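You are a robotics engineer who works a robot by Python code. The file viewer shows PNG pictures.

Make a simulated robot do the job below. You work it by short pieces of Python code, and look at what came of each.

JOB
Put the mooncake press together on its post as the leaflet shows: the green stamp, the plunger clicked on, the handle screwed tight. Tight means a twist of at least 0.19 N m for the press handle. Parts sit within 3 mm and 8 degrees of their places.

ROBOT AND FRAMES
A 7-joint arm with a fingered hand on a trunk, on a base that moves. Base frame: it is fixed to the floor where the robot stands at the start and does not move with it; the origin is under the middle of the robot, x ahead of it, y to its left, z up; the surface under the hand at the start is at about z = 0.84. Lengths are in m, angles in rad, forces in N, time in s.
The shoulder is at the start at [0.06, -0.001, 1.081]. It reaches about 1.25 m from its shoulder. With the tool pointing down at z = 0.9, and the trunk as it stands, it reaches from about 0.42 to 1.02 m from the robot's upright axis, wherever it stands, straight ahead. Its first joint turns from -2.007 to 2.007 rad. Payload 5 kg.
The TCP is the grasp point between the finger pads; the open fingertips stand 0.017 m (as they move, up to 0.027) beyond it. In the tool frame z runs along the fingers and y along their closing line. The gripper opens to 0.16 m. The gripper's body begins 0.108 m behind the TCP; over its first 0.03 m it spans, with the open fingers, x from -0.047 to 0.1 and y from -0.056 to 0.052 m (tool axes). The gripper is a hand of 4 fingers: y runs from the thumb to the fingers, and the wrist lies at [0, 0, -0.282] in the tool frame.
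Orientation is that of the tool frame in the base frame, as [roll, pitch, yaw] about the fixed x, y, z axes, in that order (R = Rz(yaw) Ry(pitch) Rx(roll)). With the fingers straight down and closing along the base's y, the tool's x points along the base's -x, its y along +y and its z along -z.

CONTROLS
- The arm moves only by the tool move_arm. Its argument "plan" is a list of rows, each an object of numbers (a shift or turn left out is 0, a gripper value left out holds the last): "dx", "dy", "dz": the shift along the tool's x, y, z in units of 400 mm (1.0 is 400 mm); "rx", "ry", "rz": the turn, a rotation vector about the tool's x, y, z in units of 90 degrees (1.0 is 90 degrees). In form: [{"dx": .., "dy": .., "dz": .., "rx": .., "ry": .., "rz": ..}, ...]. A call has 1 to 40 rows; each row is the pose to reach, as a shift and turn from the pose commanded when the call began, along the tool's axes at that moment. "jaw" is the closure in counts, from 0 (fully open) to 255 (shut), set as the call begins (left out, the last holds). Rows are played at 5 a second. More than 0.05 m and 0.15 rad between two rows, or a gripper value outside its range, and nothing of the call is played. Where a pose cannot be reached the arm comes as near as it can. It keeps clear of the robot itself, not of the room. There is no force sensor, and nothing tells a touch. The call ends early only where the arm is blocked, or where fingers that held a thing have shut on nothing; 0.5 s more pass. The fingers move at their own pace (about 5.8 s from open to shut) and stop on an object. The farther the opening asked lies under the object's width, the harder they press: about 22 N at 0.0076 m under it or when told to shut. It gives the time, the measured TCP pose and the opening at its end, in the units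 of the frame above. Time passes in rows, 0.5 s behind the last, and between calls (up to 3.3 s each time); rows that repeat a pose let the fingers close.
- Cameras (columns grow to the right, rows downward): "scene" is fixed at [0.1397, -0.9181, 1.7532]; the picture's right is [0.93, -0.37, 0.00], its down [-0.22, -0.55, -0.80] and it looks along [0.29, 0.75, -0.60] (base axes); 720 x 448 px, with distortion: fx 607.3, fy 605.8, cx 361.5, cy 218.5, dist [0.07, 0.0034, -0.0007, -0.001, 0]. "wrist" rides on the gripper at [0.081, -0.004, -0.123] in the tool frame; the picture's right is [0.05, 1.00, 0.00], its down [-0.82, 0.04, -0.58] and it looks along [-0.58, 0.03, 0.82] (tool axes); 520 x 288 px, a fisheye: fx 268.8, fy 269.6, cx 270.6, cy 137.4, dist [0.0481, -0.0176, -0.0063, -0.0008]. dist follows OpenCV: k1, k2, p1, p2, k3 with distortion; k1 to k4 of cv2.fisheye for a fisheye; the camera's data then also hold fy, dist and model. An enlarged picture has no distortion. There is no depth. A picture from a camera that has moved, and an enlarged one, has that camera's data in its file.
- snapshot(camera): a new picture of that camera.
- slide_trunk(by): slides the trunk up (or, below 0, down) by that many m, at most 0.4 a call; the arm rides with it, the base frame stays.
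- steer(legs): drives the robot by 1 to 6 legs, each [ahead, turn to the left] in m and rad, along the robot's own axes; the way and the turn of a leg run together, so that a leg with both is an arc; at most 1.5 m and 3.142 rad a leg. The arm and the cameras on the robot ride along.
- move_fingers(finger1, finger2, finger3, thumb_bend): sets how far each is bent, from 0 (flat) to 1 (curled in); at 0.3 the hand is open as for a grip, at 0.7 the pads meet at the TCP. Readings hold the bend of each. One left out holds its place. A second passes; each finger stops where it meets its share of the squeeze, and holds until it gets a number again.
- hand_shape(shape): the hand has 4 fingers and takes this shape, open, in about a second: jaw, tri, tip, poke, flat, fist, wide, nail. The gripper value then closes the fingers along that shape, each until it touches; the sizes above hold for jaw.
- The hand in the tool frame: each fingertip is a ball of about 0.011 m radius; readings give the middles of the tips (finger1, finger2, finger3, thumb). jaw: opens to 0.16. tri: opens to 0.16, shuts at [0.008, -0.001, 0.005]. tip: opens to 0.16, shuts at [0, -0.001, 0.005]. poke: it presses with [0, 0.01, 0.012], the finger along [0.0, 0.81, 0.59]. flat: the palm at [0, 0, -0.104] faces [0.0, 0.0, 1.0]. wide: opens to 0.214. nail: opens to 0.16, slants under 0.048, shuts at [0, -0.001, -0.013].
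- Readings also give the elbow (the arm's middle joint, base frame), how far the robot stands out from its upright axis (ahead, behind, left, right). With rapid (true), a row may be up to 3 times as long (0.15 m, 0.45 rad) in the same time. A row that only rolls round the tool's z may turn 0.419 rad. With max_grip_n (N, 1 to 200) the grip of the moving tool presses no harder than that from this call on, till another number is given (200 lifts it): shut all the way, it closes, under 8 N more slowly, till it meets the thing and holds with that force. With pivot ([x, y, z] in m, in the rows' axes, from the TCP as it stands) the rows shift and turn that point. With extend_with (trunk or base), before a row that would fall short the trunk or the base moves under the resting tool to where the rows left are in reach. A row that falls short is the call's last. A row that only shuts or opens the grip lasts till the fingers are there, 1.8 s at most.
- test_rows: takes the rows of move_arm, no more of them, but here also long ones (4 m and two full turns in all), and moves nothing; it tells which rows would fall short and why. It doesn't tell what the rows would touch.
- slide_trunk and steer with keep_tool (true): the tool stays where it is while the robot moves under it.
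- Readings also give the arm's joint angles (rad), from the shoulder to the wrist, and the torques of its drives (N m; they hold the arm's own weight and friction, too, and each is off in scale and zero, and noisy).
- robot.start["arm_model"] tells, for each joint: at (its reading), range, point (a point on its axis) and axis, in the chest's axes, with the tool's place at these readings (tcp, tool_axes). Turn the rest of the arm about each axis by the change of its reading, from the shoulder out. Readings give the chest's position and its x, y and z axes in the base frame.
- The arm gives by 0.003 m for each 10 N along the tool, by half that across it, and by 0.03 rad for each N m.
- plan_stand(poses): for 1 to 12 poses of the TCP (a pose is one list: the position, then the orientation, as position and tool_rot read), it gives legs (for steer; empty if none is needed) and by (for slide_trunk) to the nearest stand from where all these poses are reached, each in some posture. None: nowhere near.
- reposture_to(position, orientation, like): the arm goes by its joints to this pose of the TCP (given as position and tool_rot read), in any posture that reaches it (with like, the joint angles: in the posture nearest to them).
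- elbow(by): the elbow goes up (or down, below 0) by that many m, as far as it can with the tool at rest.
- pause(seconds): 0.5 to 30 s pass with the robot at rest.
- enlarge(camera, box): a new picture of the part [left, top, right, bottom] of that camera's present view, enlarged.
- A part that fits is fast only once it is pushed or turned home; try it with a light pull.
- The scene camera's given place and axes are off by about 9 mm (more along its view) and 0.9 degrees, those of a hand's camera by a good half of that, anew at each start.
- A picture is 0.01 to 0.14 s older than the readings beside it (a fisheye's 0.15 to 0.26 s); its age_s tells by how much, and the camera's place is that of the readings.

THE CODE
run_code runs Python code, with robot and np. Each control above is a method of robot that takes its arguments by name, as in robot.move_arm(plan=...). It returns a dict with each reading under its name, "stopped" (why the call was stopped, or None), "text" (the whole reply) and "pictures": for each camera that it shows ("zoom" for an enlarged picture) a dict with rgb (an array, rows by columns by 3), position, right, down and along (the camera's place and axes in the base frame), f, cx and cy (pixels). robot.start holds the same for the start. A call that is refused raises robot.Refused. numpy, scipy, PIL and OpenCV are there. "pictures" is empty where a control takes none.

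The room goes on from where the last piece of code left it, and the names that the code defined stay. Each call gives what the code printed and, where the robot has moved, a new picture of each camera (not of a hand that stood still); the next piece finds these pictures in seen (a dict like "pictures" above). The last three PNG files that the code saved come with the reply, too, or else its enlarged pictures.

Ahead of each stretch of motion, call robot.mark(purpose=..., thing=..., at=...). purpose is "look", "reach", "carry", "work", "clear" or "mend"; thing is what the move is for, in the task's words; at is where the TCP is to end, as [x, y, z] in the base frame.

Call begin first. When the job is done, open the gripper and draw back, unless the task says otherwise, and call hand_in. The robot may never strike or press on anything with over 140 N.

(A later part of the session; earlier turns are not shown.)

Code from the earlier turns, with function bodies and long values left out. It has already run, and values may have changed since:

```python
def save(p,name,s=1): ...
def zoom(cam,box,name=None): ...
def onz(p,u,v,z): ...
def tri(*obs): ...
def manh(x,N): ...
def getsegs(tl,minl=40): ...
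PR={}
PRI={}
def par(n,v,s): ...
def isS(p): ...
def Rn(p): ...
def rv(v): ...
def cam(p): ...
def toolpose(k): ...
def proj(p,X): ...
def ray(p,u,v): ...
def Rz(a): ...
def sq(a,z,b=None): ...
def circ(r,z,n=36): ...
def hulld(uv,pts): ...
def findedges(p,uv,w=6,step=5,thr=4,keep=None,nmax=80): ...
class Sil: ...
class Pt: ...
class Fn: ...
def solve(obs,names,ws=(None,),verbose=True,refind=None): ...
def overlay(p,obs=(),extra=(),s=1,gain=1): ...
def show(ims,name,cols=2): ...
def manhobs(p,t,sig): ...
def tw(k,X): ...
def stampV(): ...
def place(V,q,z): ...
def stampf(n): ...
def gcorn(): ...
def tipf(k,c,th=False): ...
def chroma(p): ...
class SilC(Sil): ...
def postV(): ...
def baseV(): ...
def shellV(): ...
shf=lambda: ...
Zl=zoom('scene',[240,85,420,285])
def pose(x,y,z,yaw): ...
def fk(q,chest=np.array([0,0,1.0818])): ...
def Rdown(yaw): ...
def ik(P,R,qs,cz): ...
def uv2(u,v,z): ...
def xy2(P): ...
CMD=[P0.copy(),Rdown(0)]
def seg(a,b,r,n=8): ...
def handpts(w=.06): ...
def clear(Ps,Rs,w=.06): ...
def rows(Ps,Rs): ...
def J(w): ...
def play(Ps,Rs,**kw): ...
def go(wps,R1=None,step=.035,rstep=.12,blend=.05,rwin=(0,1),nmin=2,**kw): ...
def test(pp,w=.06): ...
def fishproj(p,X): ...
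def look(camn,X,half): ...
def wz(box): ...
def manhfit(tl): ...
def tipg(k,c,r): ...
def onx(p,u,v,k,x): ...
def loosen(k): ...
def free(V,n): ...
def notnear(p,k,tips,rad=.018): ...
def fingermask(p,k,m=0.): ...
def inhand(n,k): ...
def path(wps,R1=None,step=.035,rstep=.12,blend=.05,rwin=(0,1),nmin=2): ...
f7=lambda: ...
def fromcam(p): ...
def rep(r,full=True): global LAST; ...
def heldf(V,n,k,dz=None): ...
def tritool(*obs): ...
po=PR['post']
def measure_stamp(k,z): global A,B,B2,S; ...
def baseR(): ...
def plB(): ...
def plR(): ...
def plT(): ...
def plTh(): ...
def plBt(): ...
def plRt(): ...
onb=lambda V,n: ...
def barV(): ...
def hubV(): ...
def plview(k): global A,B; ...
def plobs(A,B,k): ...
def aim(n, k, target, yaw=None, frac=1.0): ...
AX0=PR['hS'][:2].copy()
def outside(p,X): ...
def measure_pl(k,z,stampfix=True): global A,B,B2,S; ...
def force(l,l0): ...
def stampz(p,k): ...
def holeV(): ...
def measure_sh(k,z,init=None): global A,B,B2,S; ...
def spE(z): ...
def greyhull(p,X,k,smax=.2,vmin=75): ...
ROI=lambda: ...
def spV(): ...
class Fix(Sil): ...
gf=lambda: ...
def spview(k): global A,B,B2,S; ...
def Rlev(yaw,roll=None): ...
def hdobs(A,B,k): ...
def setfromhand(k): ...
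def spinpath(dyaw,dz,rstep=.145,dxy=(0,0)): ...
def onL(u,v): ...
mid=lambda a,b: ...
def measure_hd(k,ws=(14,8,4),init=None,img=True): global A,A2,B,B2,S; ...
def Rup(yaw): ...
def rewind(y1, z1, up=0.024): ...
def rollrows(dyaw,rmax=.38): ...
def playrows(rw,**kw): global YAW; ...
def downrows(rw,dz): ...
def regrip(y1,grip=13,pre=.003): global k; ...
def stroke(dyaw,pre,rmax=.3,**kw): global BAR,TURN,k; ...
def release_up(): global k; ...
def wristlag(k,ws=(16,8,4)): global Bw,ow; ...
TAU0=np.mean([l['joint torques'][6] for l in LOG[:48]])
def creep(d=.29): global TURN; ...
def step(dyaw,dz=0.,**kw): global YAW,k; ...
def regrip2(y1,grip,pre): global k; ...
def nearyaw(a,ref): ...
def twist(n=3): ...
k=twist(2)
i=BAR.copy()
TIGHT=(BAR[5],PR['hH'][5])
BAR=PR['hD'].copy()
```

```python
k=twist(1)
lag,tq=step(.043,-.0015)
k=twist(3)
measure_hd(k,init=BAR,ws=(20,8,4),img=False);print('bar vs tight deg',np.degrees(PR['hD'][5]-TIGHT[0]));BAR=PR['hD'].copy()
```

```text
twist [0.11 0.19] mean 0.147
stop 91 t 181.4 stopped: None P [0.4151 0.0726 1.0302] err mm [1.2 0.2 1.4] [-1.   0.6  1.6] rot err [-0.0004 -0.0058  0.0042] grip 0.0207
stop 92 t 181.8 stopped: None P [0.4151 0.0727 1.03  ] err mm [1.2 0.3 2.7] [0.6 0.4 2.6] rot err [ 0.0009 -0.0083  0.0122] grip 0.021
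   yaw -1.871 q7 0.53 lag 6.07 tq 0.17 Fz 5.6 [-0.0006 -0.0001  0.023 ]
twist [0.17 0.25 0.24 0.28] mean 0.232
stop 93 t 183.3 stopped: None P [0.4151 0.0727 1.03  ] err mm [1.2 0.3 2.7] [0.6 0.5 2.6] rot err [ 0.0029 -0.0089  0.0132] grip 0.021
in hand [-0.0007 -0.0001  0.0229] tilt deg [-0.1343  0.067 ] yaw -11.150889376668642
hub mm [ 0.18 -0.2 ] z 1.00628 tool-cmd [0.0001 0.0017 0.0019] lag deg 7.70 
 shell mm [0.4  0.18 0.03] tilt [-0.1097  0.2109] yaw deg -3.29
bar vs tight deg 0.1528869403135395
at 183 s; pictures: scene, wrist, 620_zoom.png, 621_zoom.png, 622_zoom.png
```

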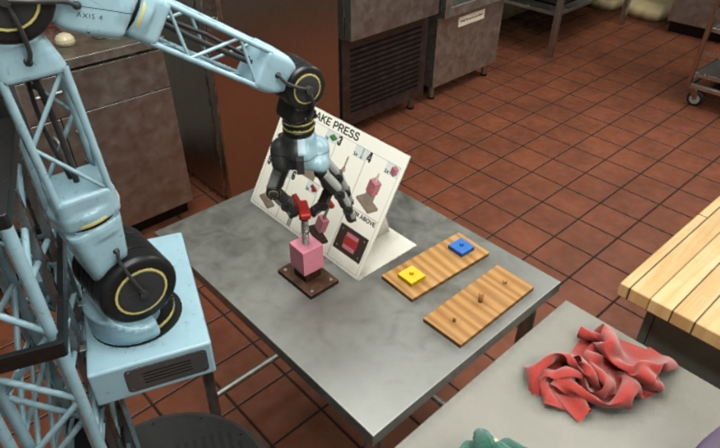

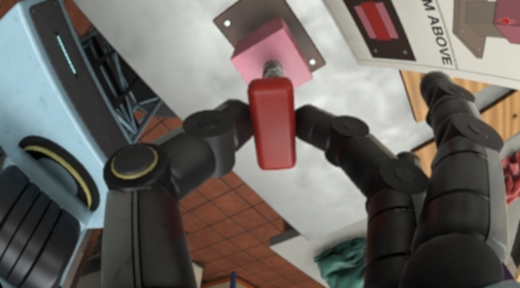

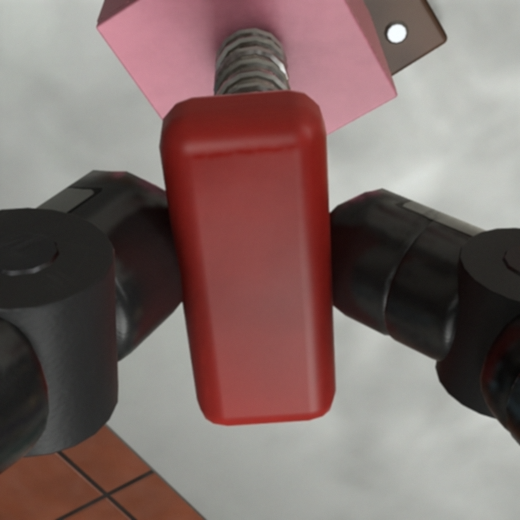

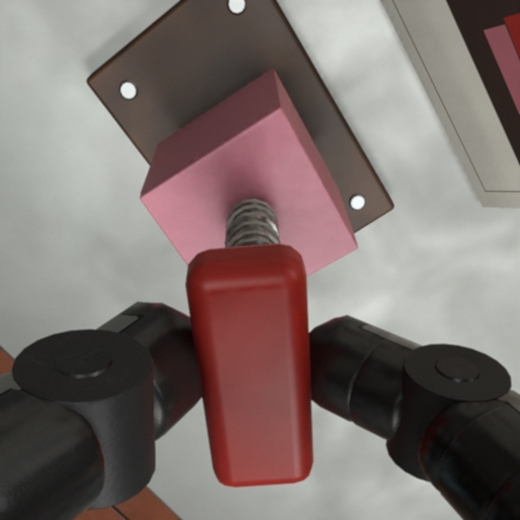

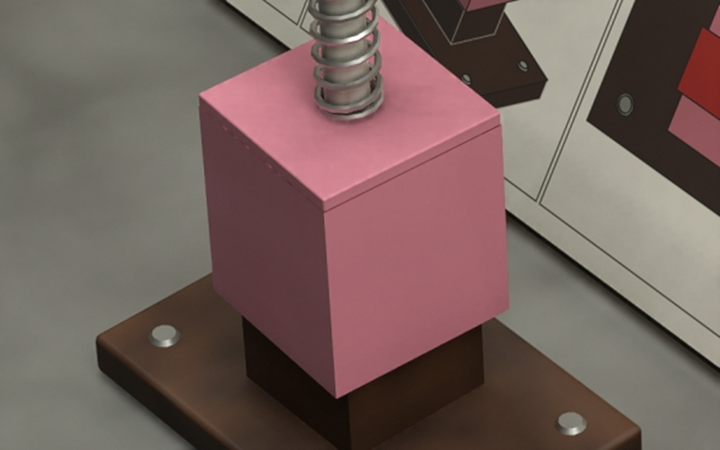

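```python
lag,tq=step(-.11,.0017)
robot.mark(purpose='clear',thing='handle',at=[float(a) for a in uv2(.43,-.29,1.12)])
k=playrows([{'dz':0.}],jaw=J(.045));assert LAST['grip_width']>.032
pp=path([CMD[0]+[0,0,.055],uv2(.43,-.29,1.12)],blend=.03,step=.035)
test(pp,.045);assert clear(*pp,.16)['leaflet']>.025 and 'every row' in robot.test_rows(plan=rows(*pp))['text']
k=play(*pp,jaw=J(.1))
F1=look('scene',[*AX0,1.012],19);F2=zoom('scene',[267,232,347,282]);F3=look('scene',[*AX0,.94],55)
col=place(np.vstack([circ(.011,0),circ(.011,.08)]),[*AX0,0],.938);o4=outside(F2,col)
par('hD',BAR,[.001,.001,.003,.006,.006,.1]);PRI['hD'][0][:2]=AX0
bf=lambda:free(barV(),'hD');hf=lambda:free(hubV(),'hD');oh=outside(F1,hf());ob=outside(F1,bf())
S=[SilC(F1,bf,1.5,keep=lambda q,n:oh(q)),SilC(F1,hf,1.5,keep=lambda q,n:ob(q)),SilC(F2,lambda:free(shellV(),'hH'),1.5,keep=lambda q,n:o4(q))]
solve(S,['hD','hH'],ws=(14,8,4));print('handle',PR['hD'][:3]-[*po[:2],0],'shell',PR['hH'][:3]-[*po[:2],0],np.degrees(PR['hH'][5]-po[2]),'bar vs tight',np.degrees(PR['hD'][5]-TIGHT[0]))
F4=zoom('scene',[380,228,490,302]);F5=zoom('scene',[240,85,420,285])
show([overlay(F1,S),overlay(F2,S),overlay(F3),overlay(F4,extra=[stampf('y')(),stampf('b')()])],'a.png')
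show([overlay(Zl),overlay(F5)],'b.png')
```

```text
stop 94 t 183.9 stopped: None P [0.4147 0.073  1.0301] err mm [0.7 0.6 1.1] [-0.4 -0.   1.4] rot err [ 0.0037 -0.0111 -0.0028] grip 0.0205
   yaw -1.761 q7 0.44 lag 3.21 tq 0.03 Fz 4.8 [-0.0006 -0.0001  0.0229]
stop 95 t 185.4 stopped: None P [0.4133 0.0718 1.0289] err mm [-0.7 -0.6 -0.1] [-0.2  0.5  0.5] rot err [ 0.0031 -0.009  -0.0048] grip 0.0454
 tips [[0.0295, 0.1232, -0.0131], [0.0002, 0.0333, 0.0067], [-0.0299, 0.1232, -0.0139], [0.0003, -0.0353, 0.0043]] 
 q [-0.363, -0.18, -0.138, 2.34, -0.031, 0.977, 0.442] tau [0.61, -8.15, 1.65, -15.41, 0.23, 0.0, -0.22] chest [0.0002, -0.0013, 1.0322]
12 rows {'leaflet': np.float64(0.05), 'post': np.float64(0.082), 'rod': np.float64(0.014), 'peg': np.float64(0.257)} every row is in reach
fingertips at the last pose, as now bent (base frame): [[0.631, -0.112, 1.132], [0.537, -0.124, 1.114], [0.619, -0.171, 1.133], [0.47, -0.111, 1.116]]
stop 96 t 188.0 stopped: None P [ 0.5057 -0.1182  1.1197] err mm [ 0.5 -0.8 -0.3] [-1.  -0.2  0.2] rot err [ 0.0031 -0.0037 -0.0048] grip 0.0971
 tips [[0.0299, 0.1241, -0.0137], [0.0004, 0.0605, 0.0063], [-0.0305, 0.1247, -0.0158], [-0.0004, -0.0616, 0.0044]] 
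 q [-0.175, -0.059, -0.412, 2.009, -0.028, 1.19, -0.028] tau [0.23, -13.42, 1.98, -16.12, 0.29, 0.0, -0.24] chest [0.0001, -0.0014, 1.0322]
hD [  0.4139   0.0738   1.0059  -0.0017   0.0049 -11.1424] +- [0.0002 0.0009 0.0006 0.0037 0.004  0.0029]
hH [ 0.4139  0.0734  0.8768 -0.0077  0.0054  0.3153] +- [0.0001 0.0002 0.0002 0.0041 0.0029 0.0048]
med res [(57, 0.41), (31, 0.7), (72, 0.34)]
handle [0.0002 0.0005 1.0059] shell [0.0002 0.0001 0.8768] -2.8906250669579387 bar vs tight 0.6395983395442616
at 188 s; pictures: scene, wrist, a.png, b.png
```

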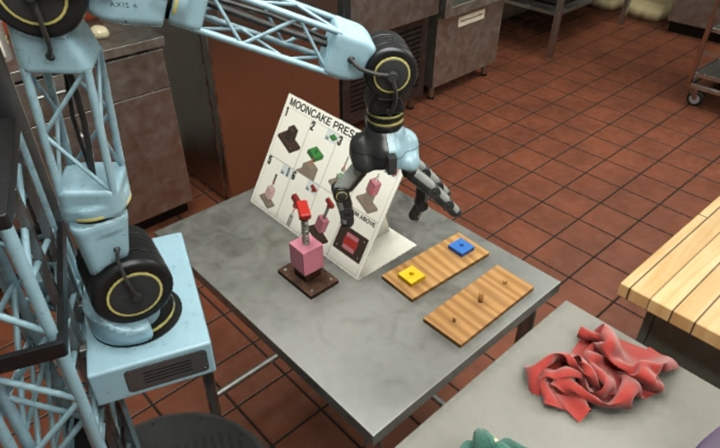

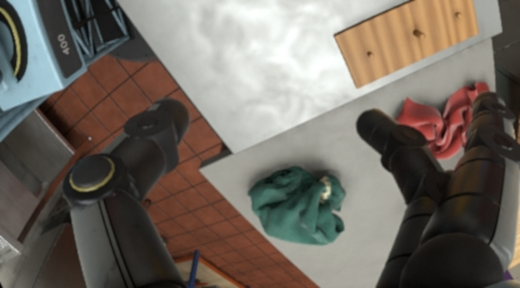

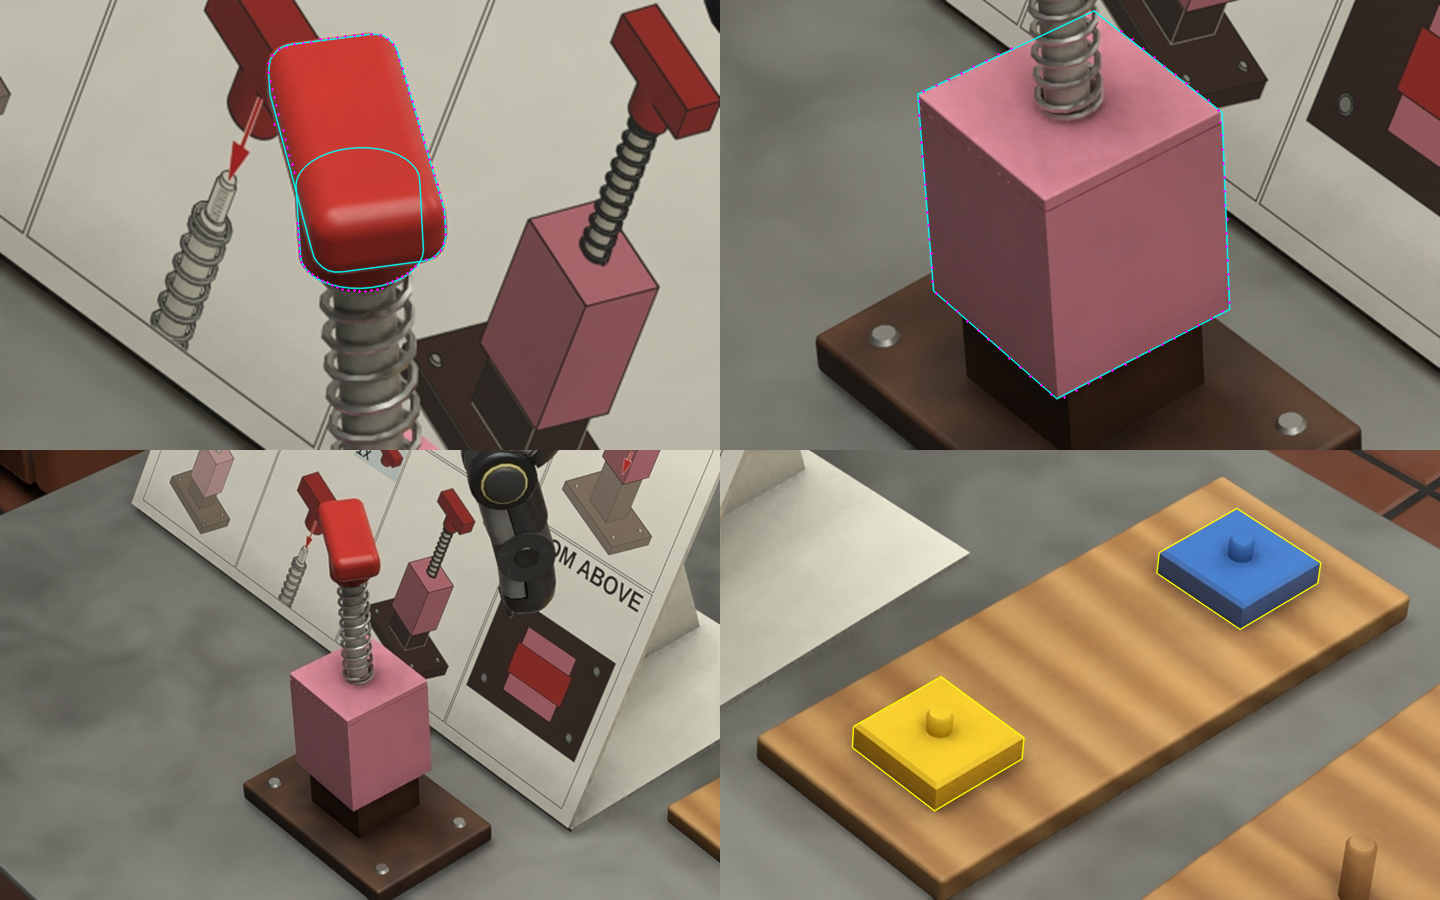

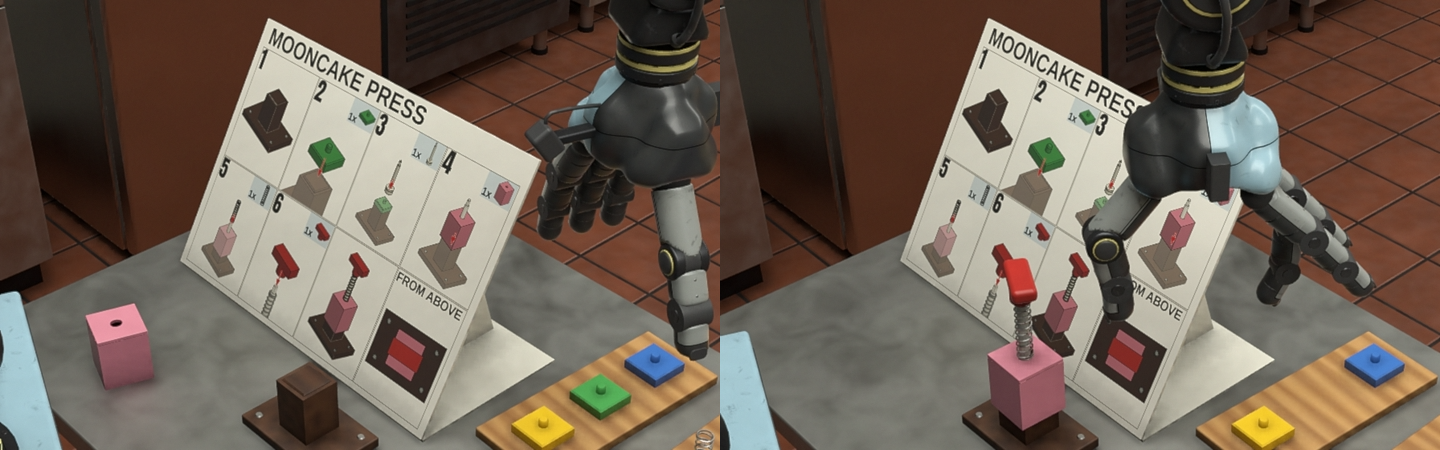

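Request:
hand_in()

```text
Handed in.
```

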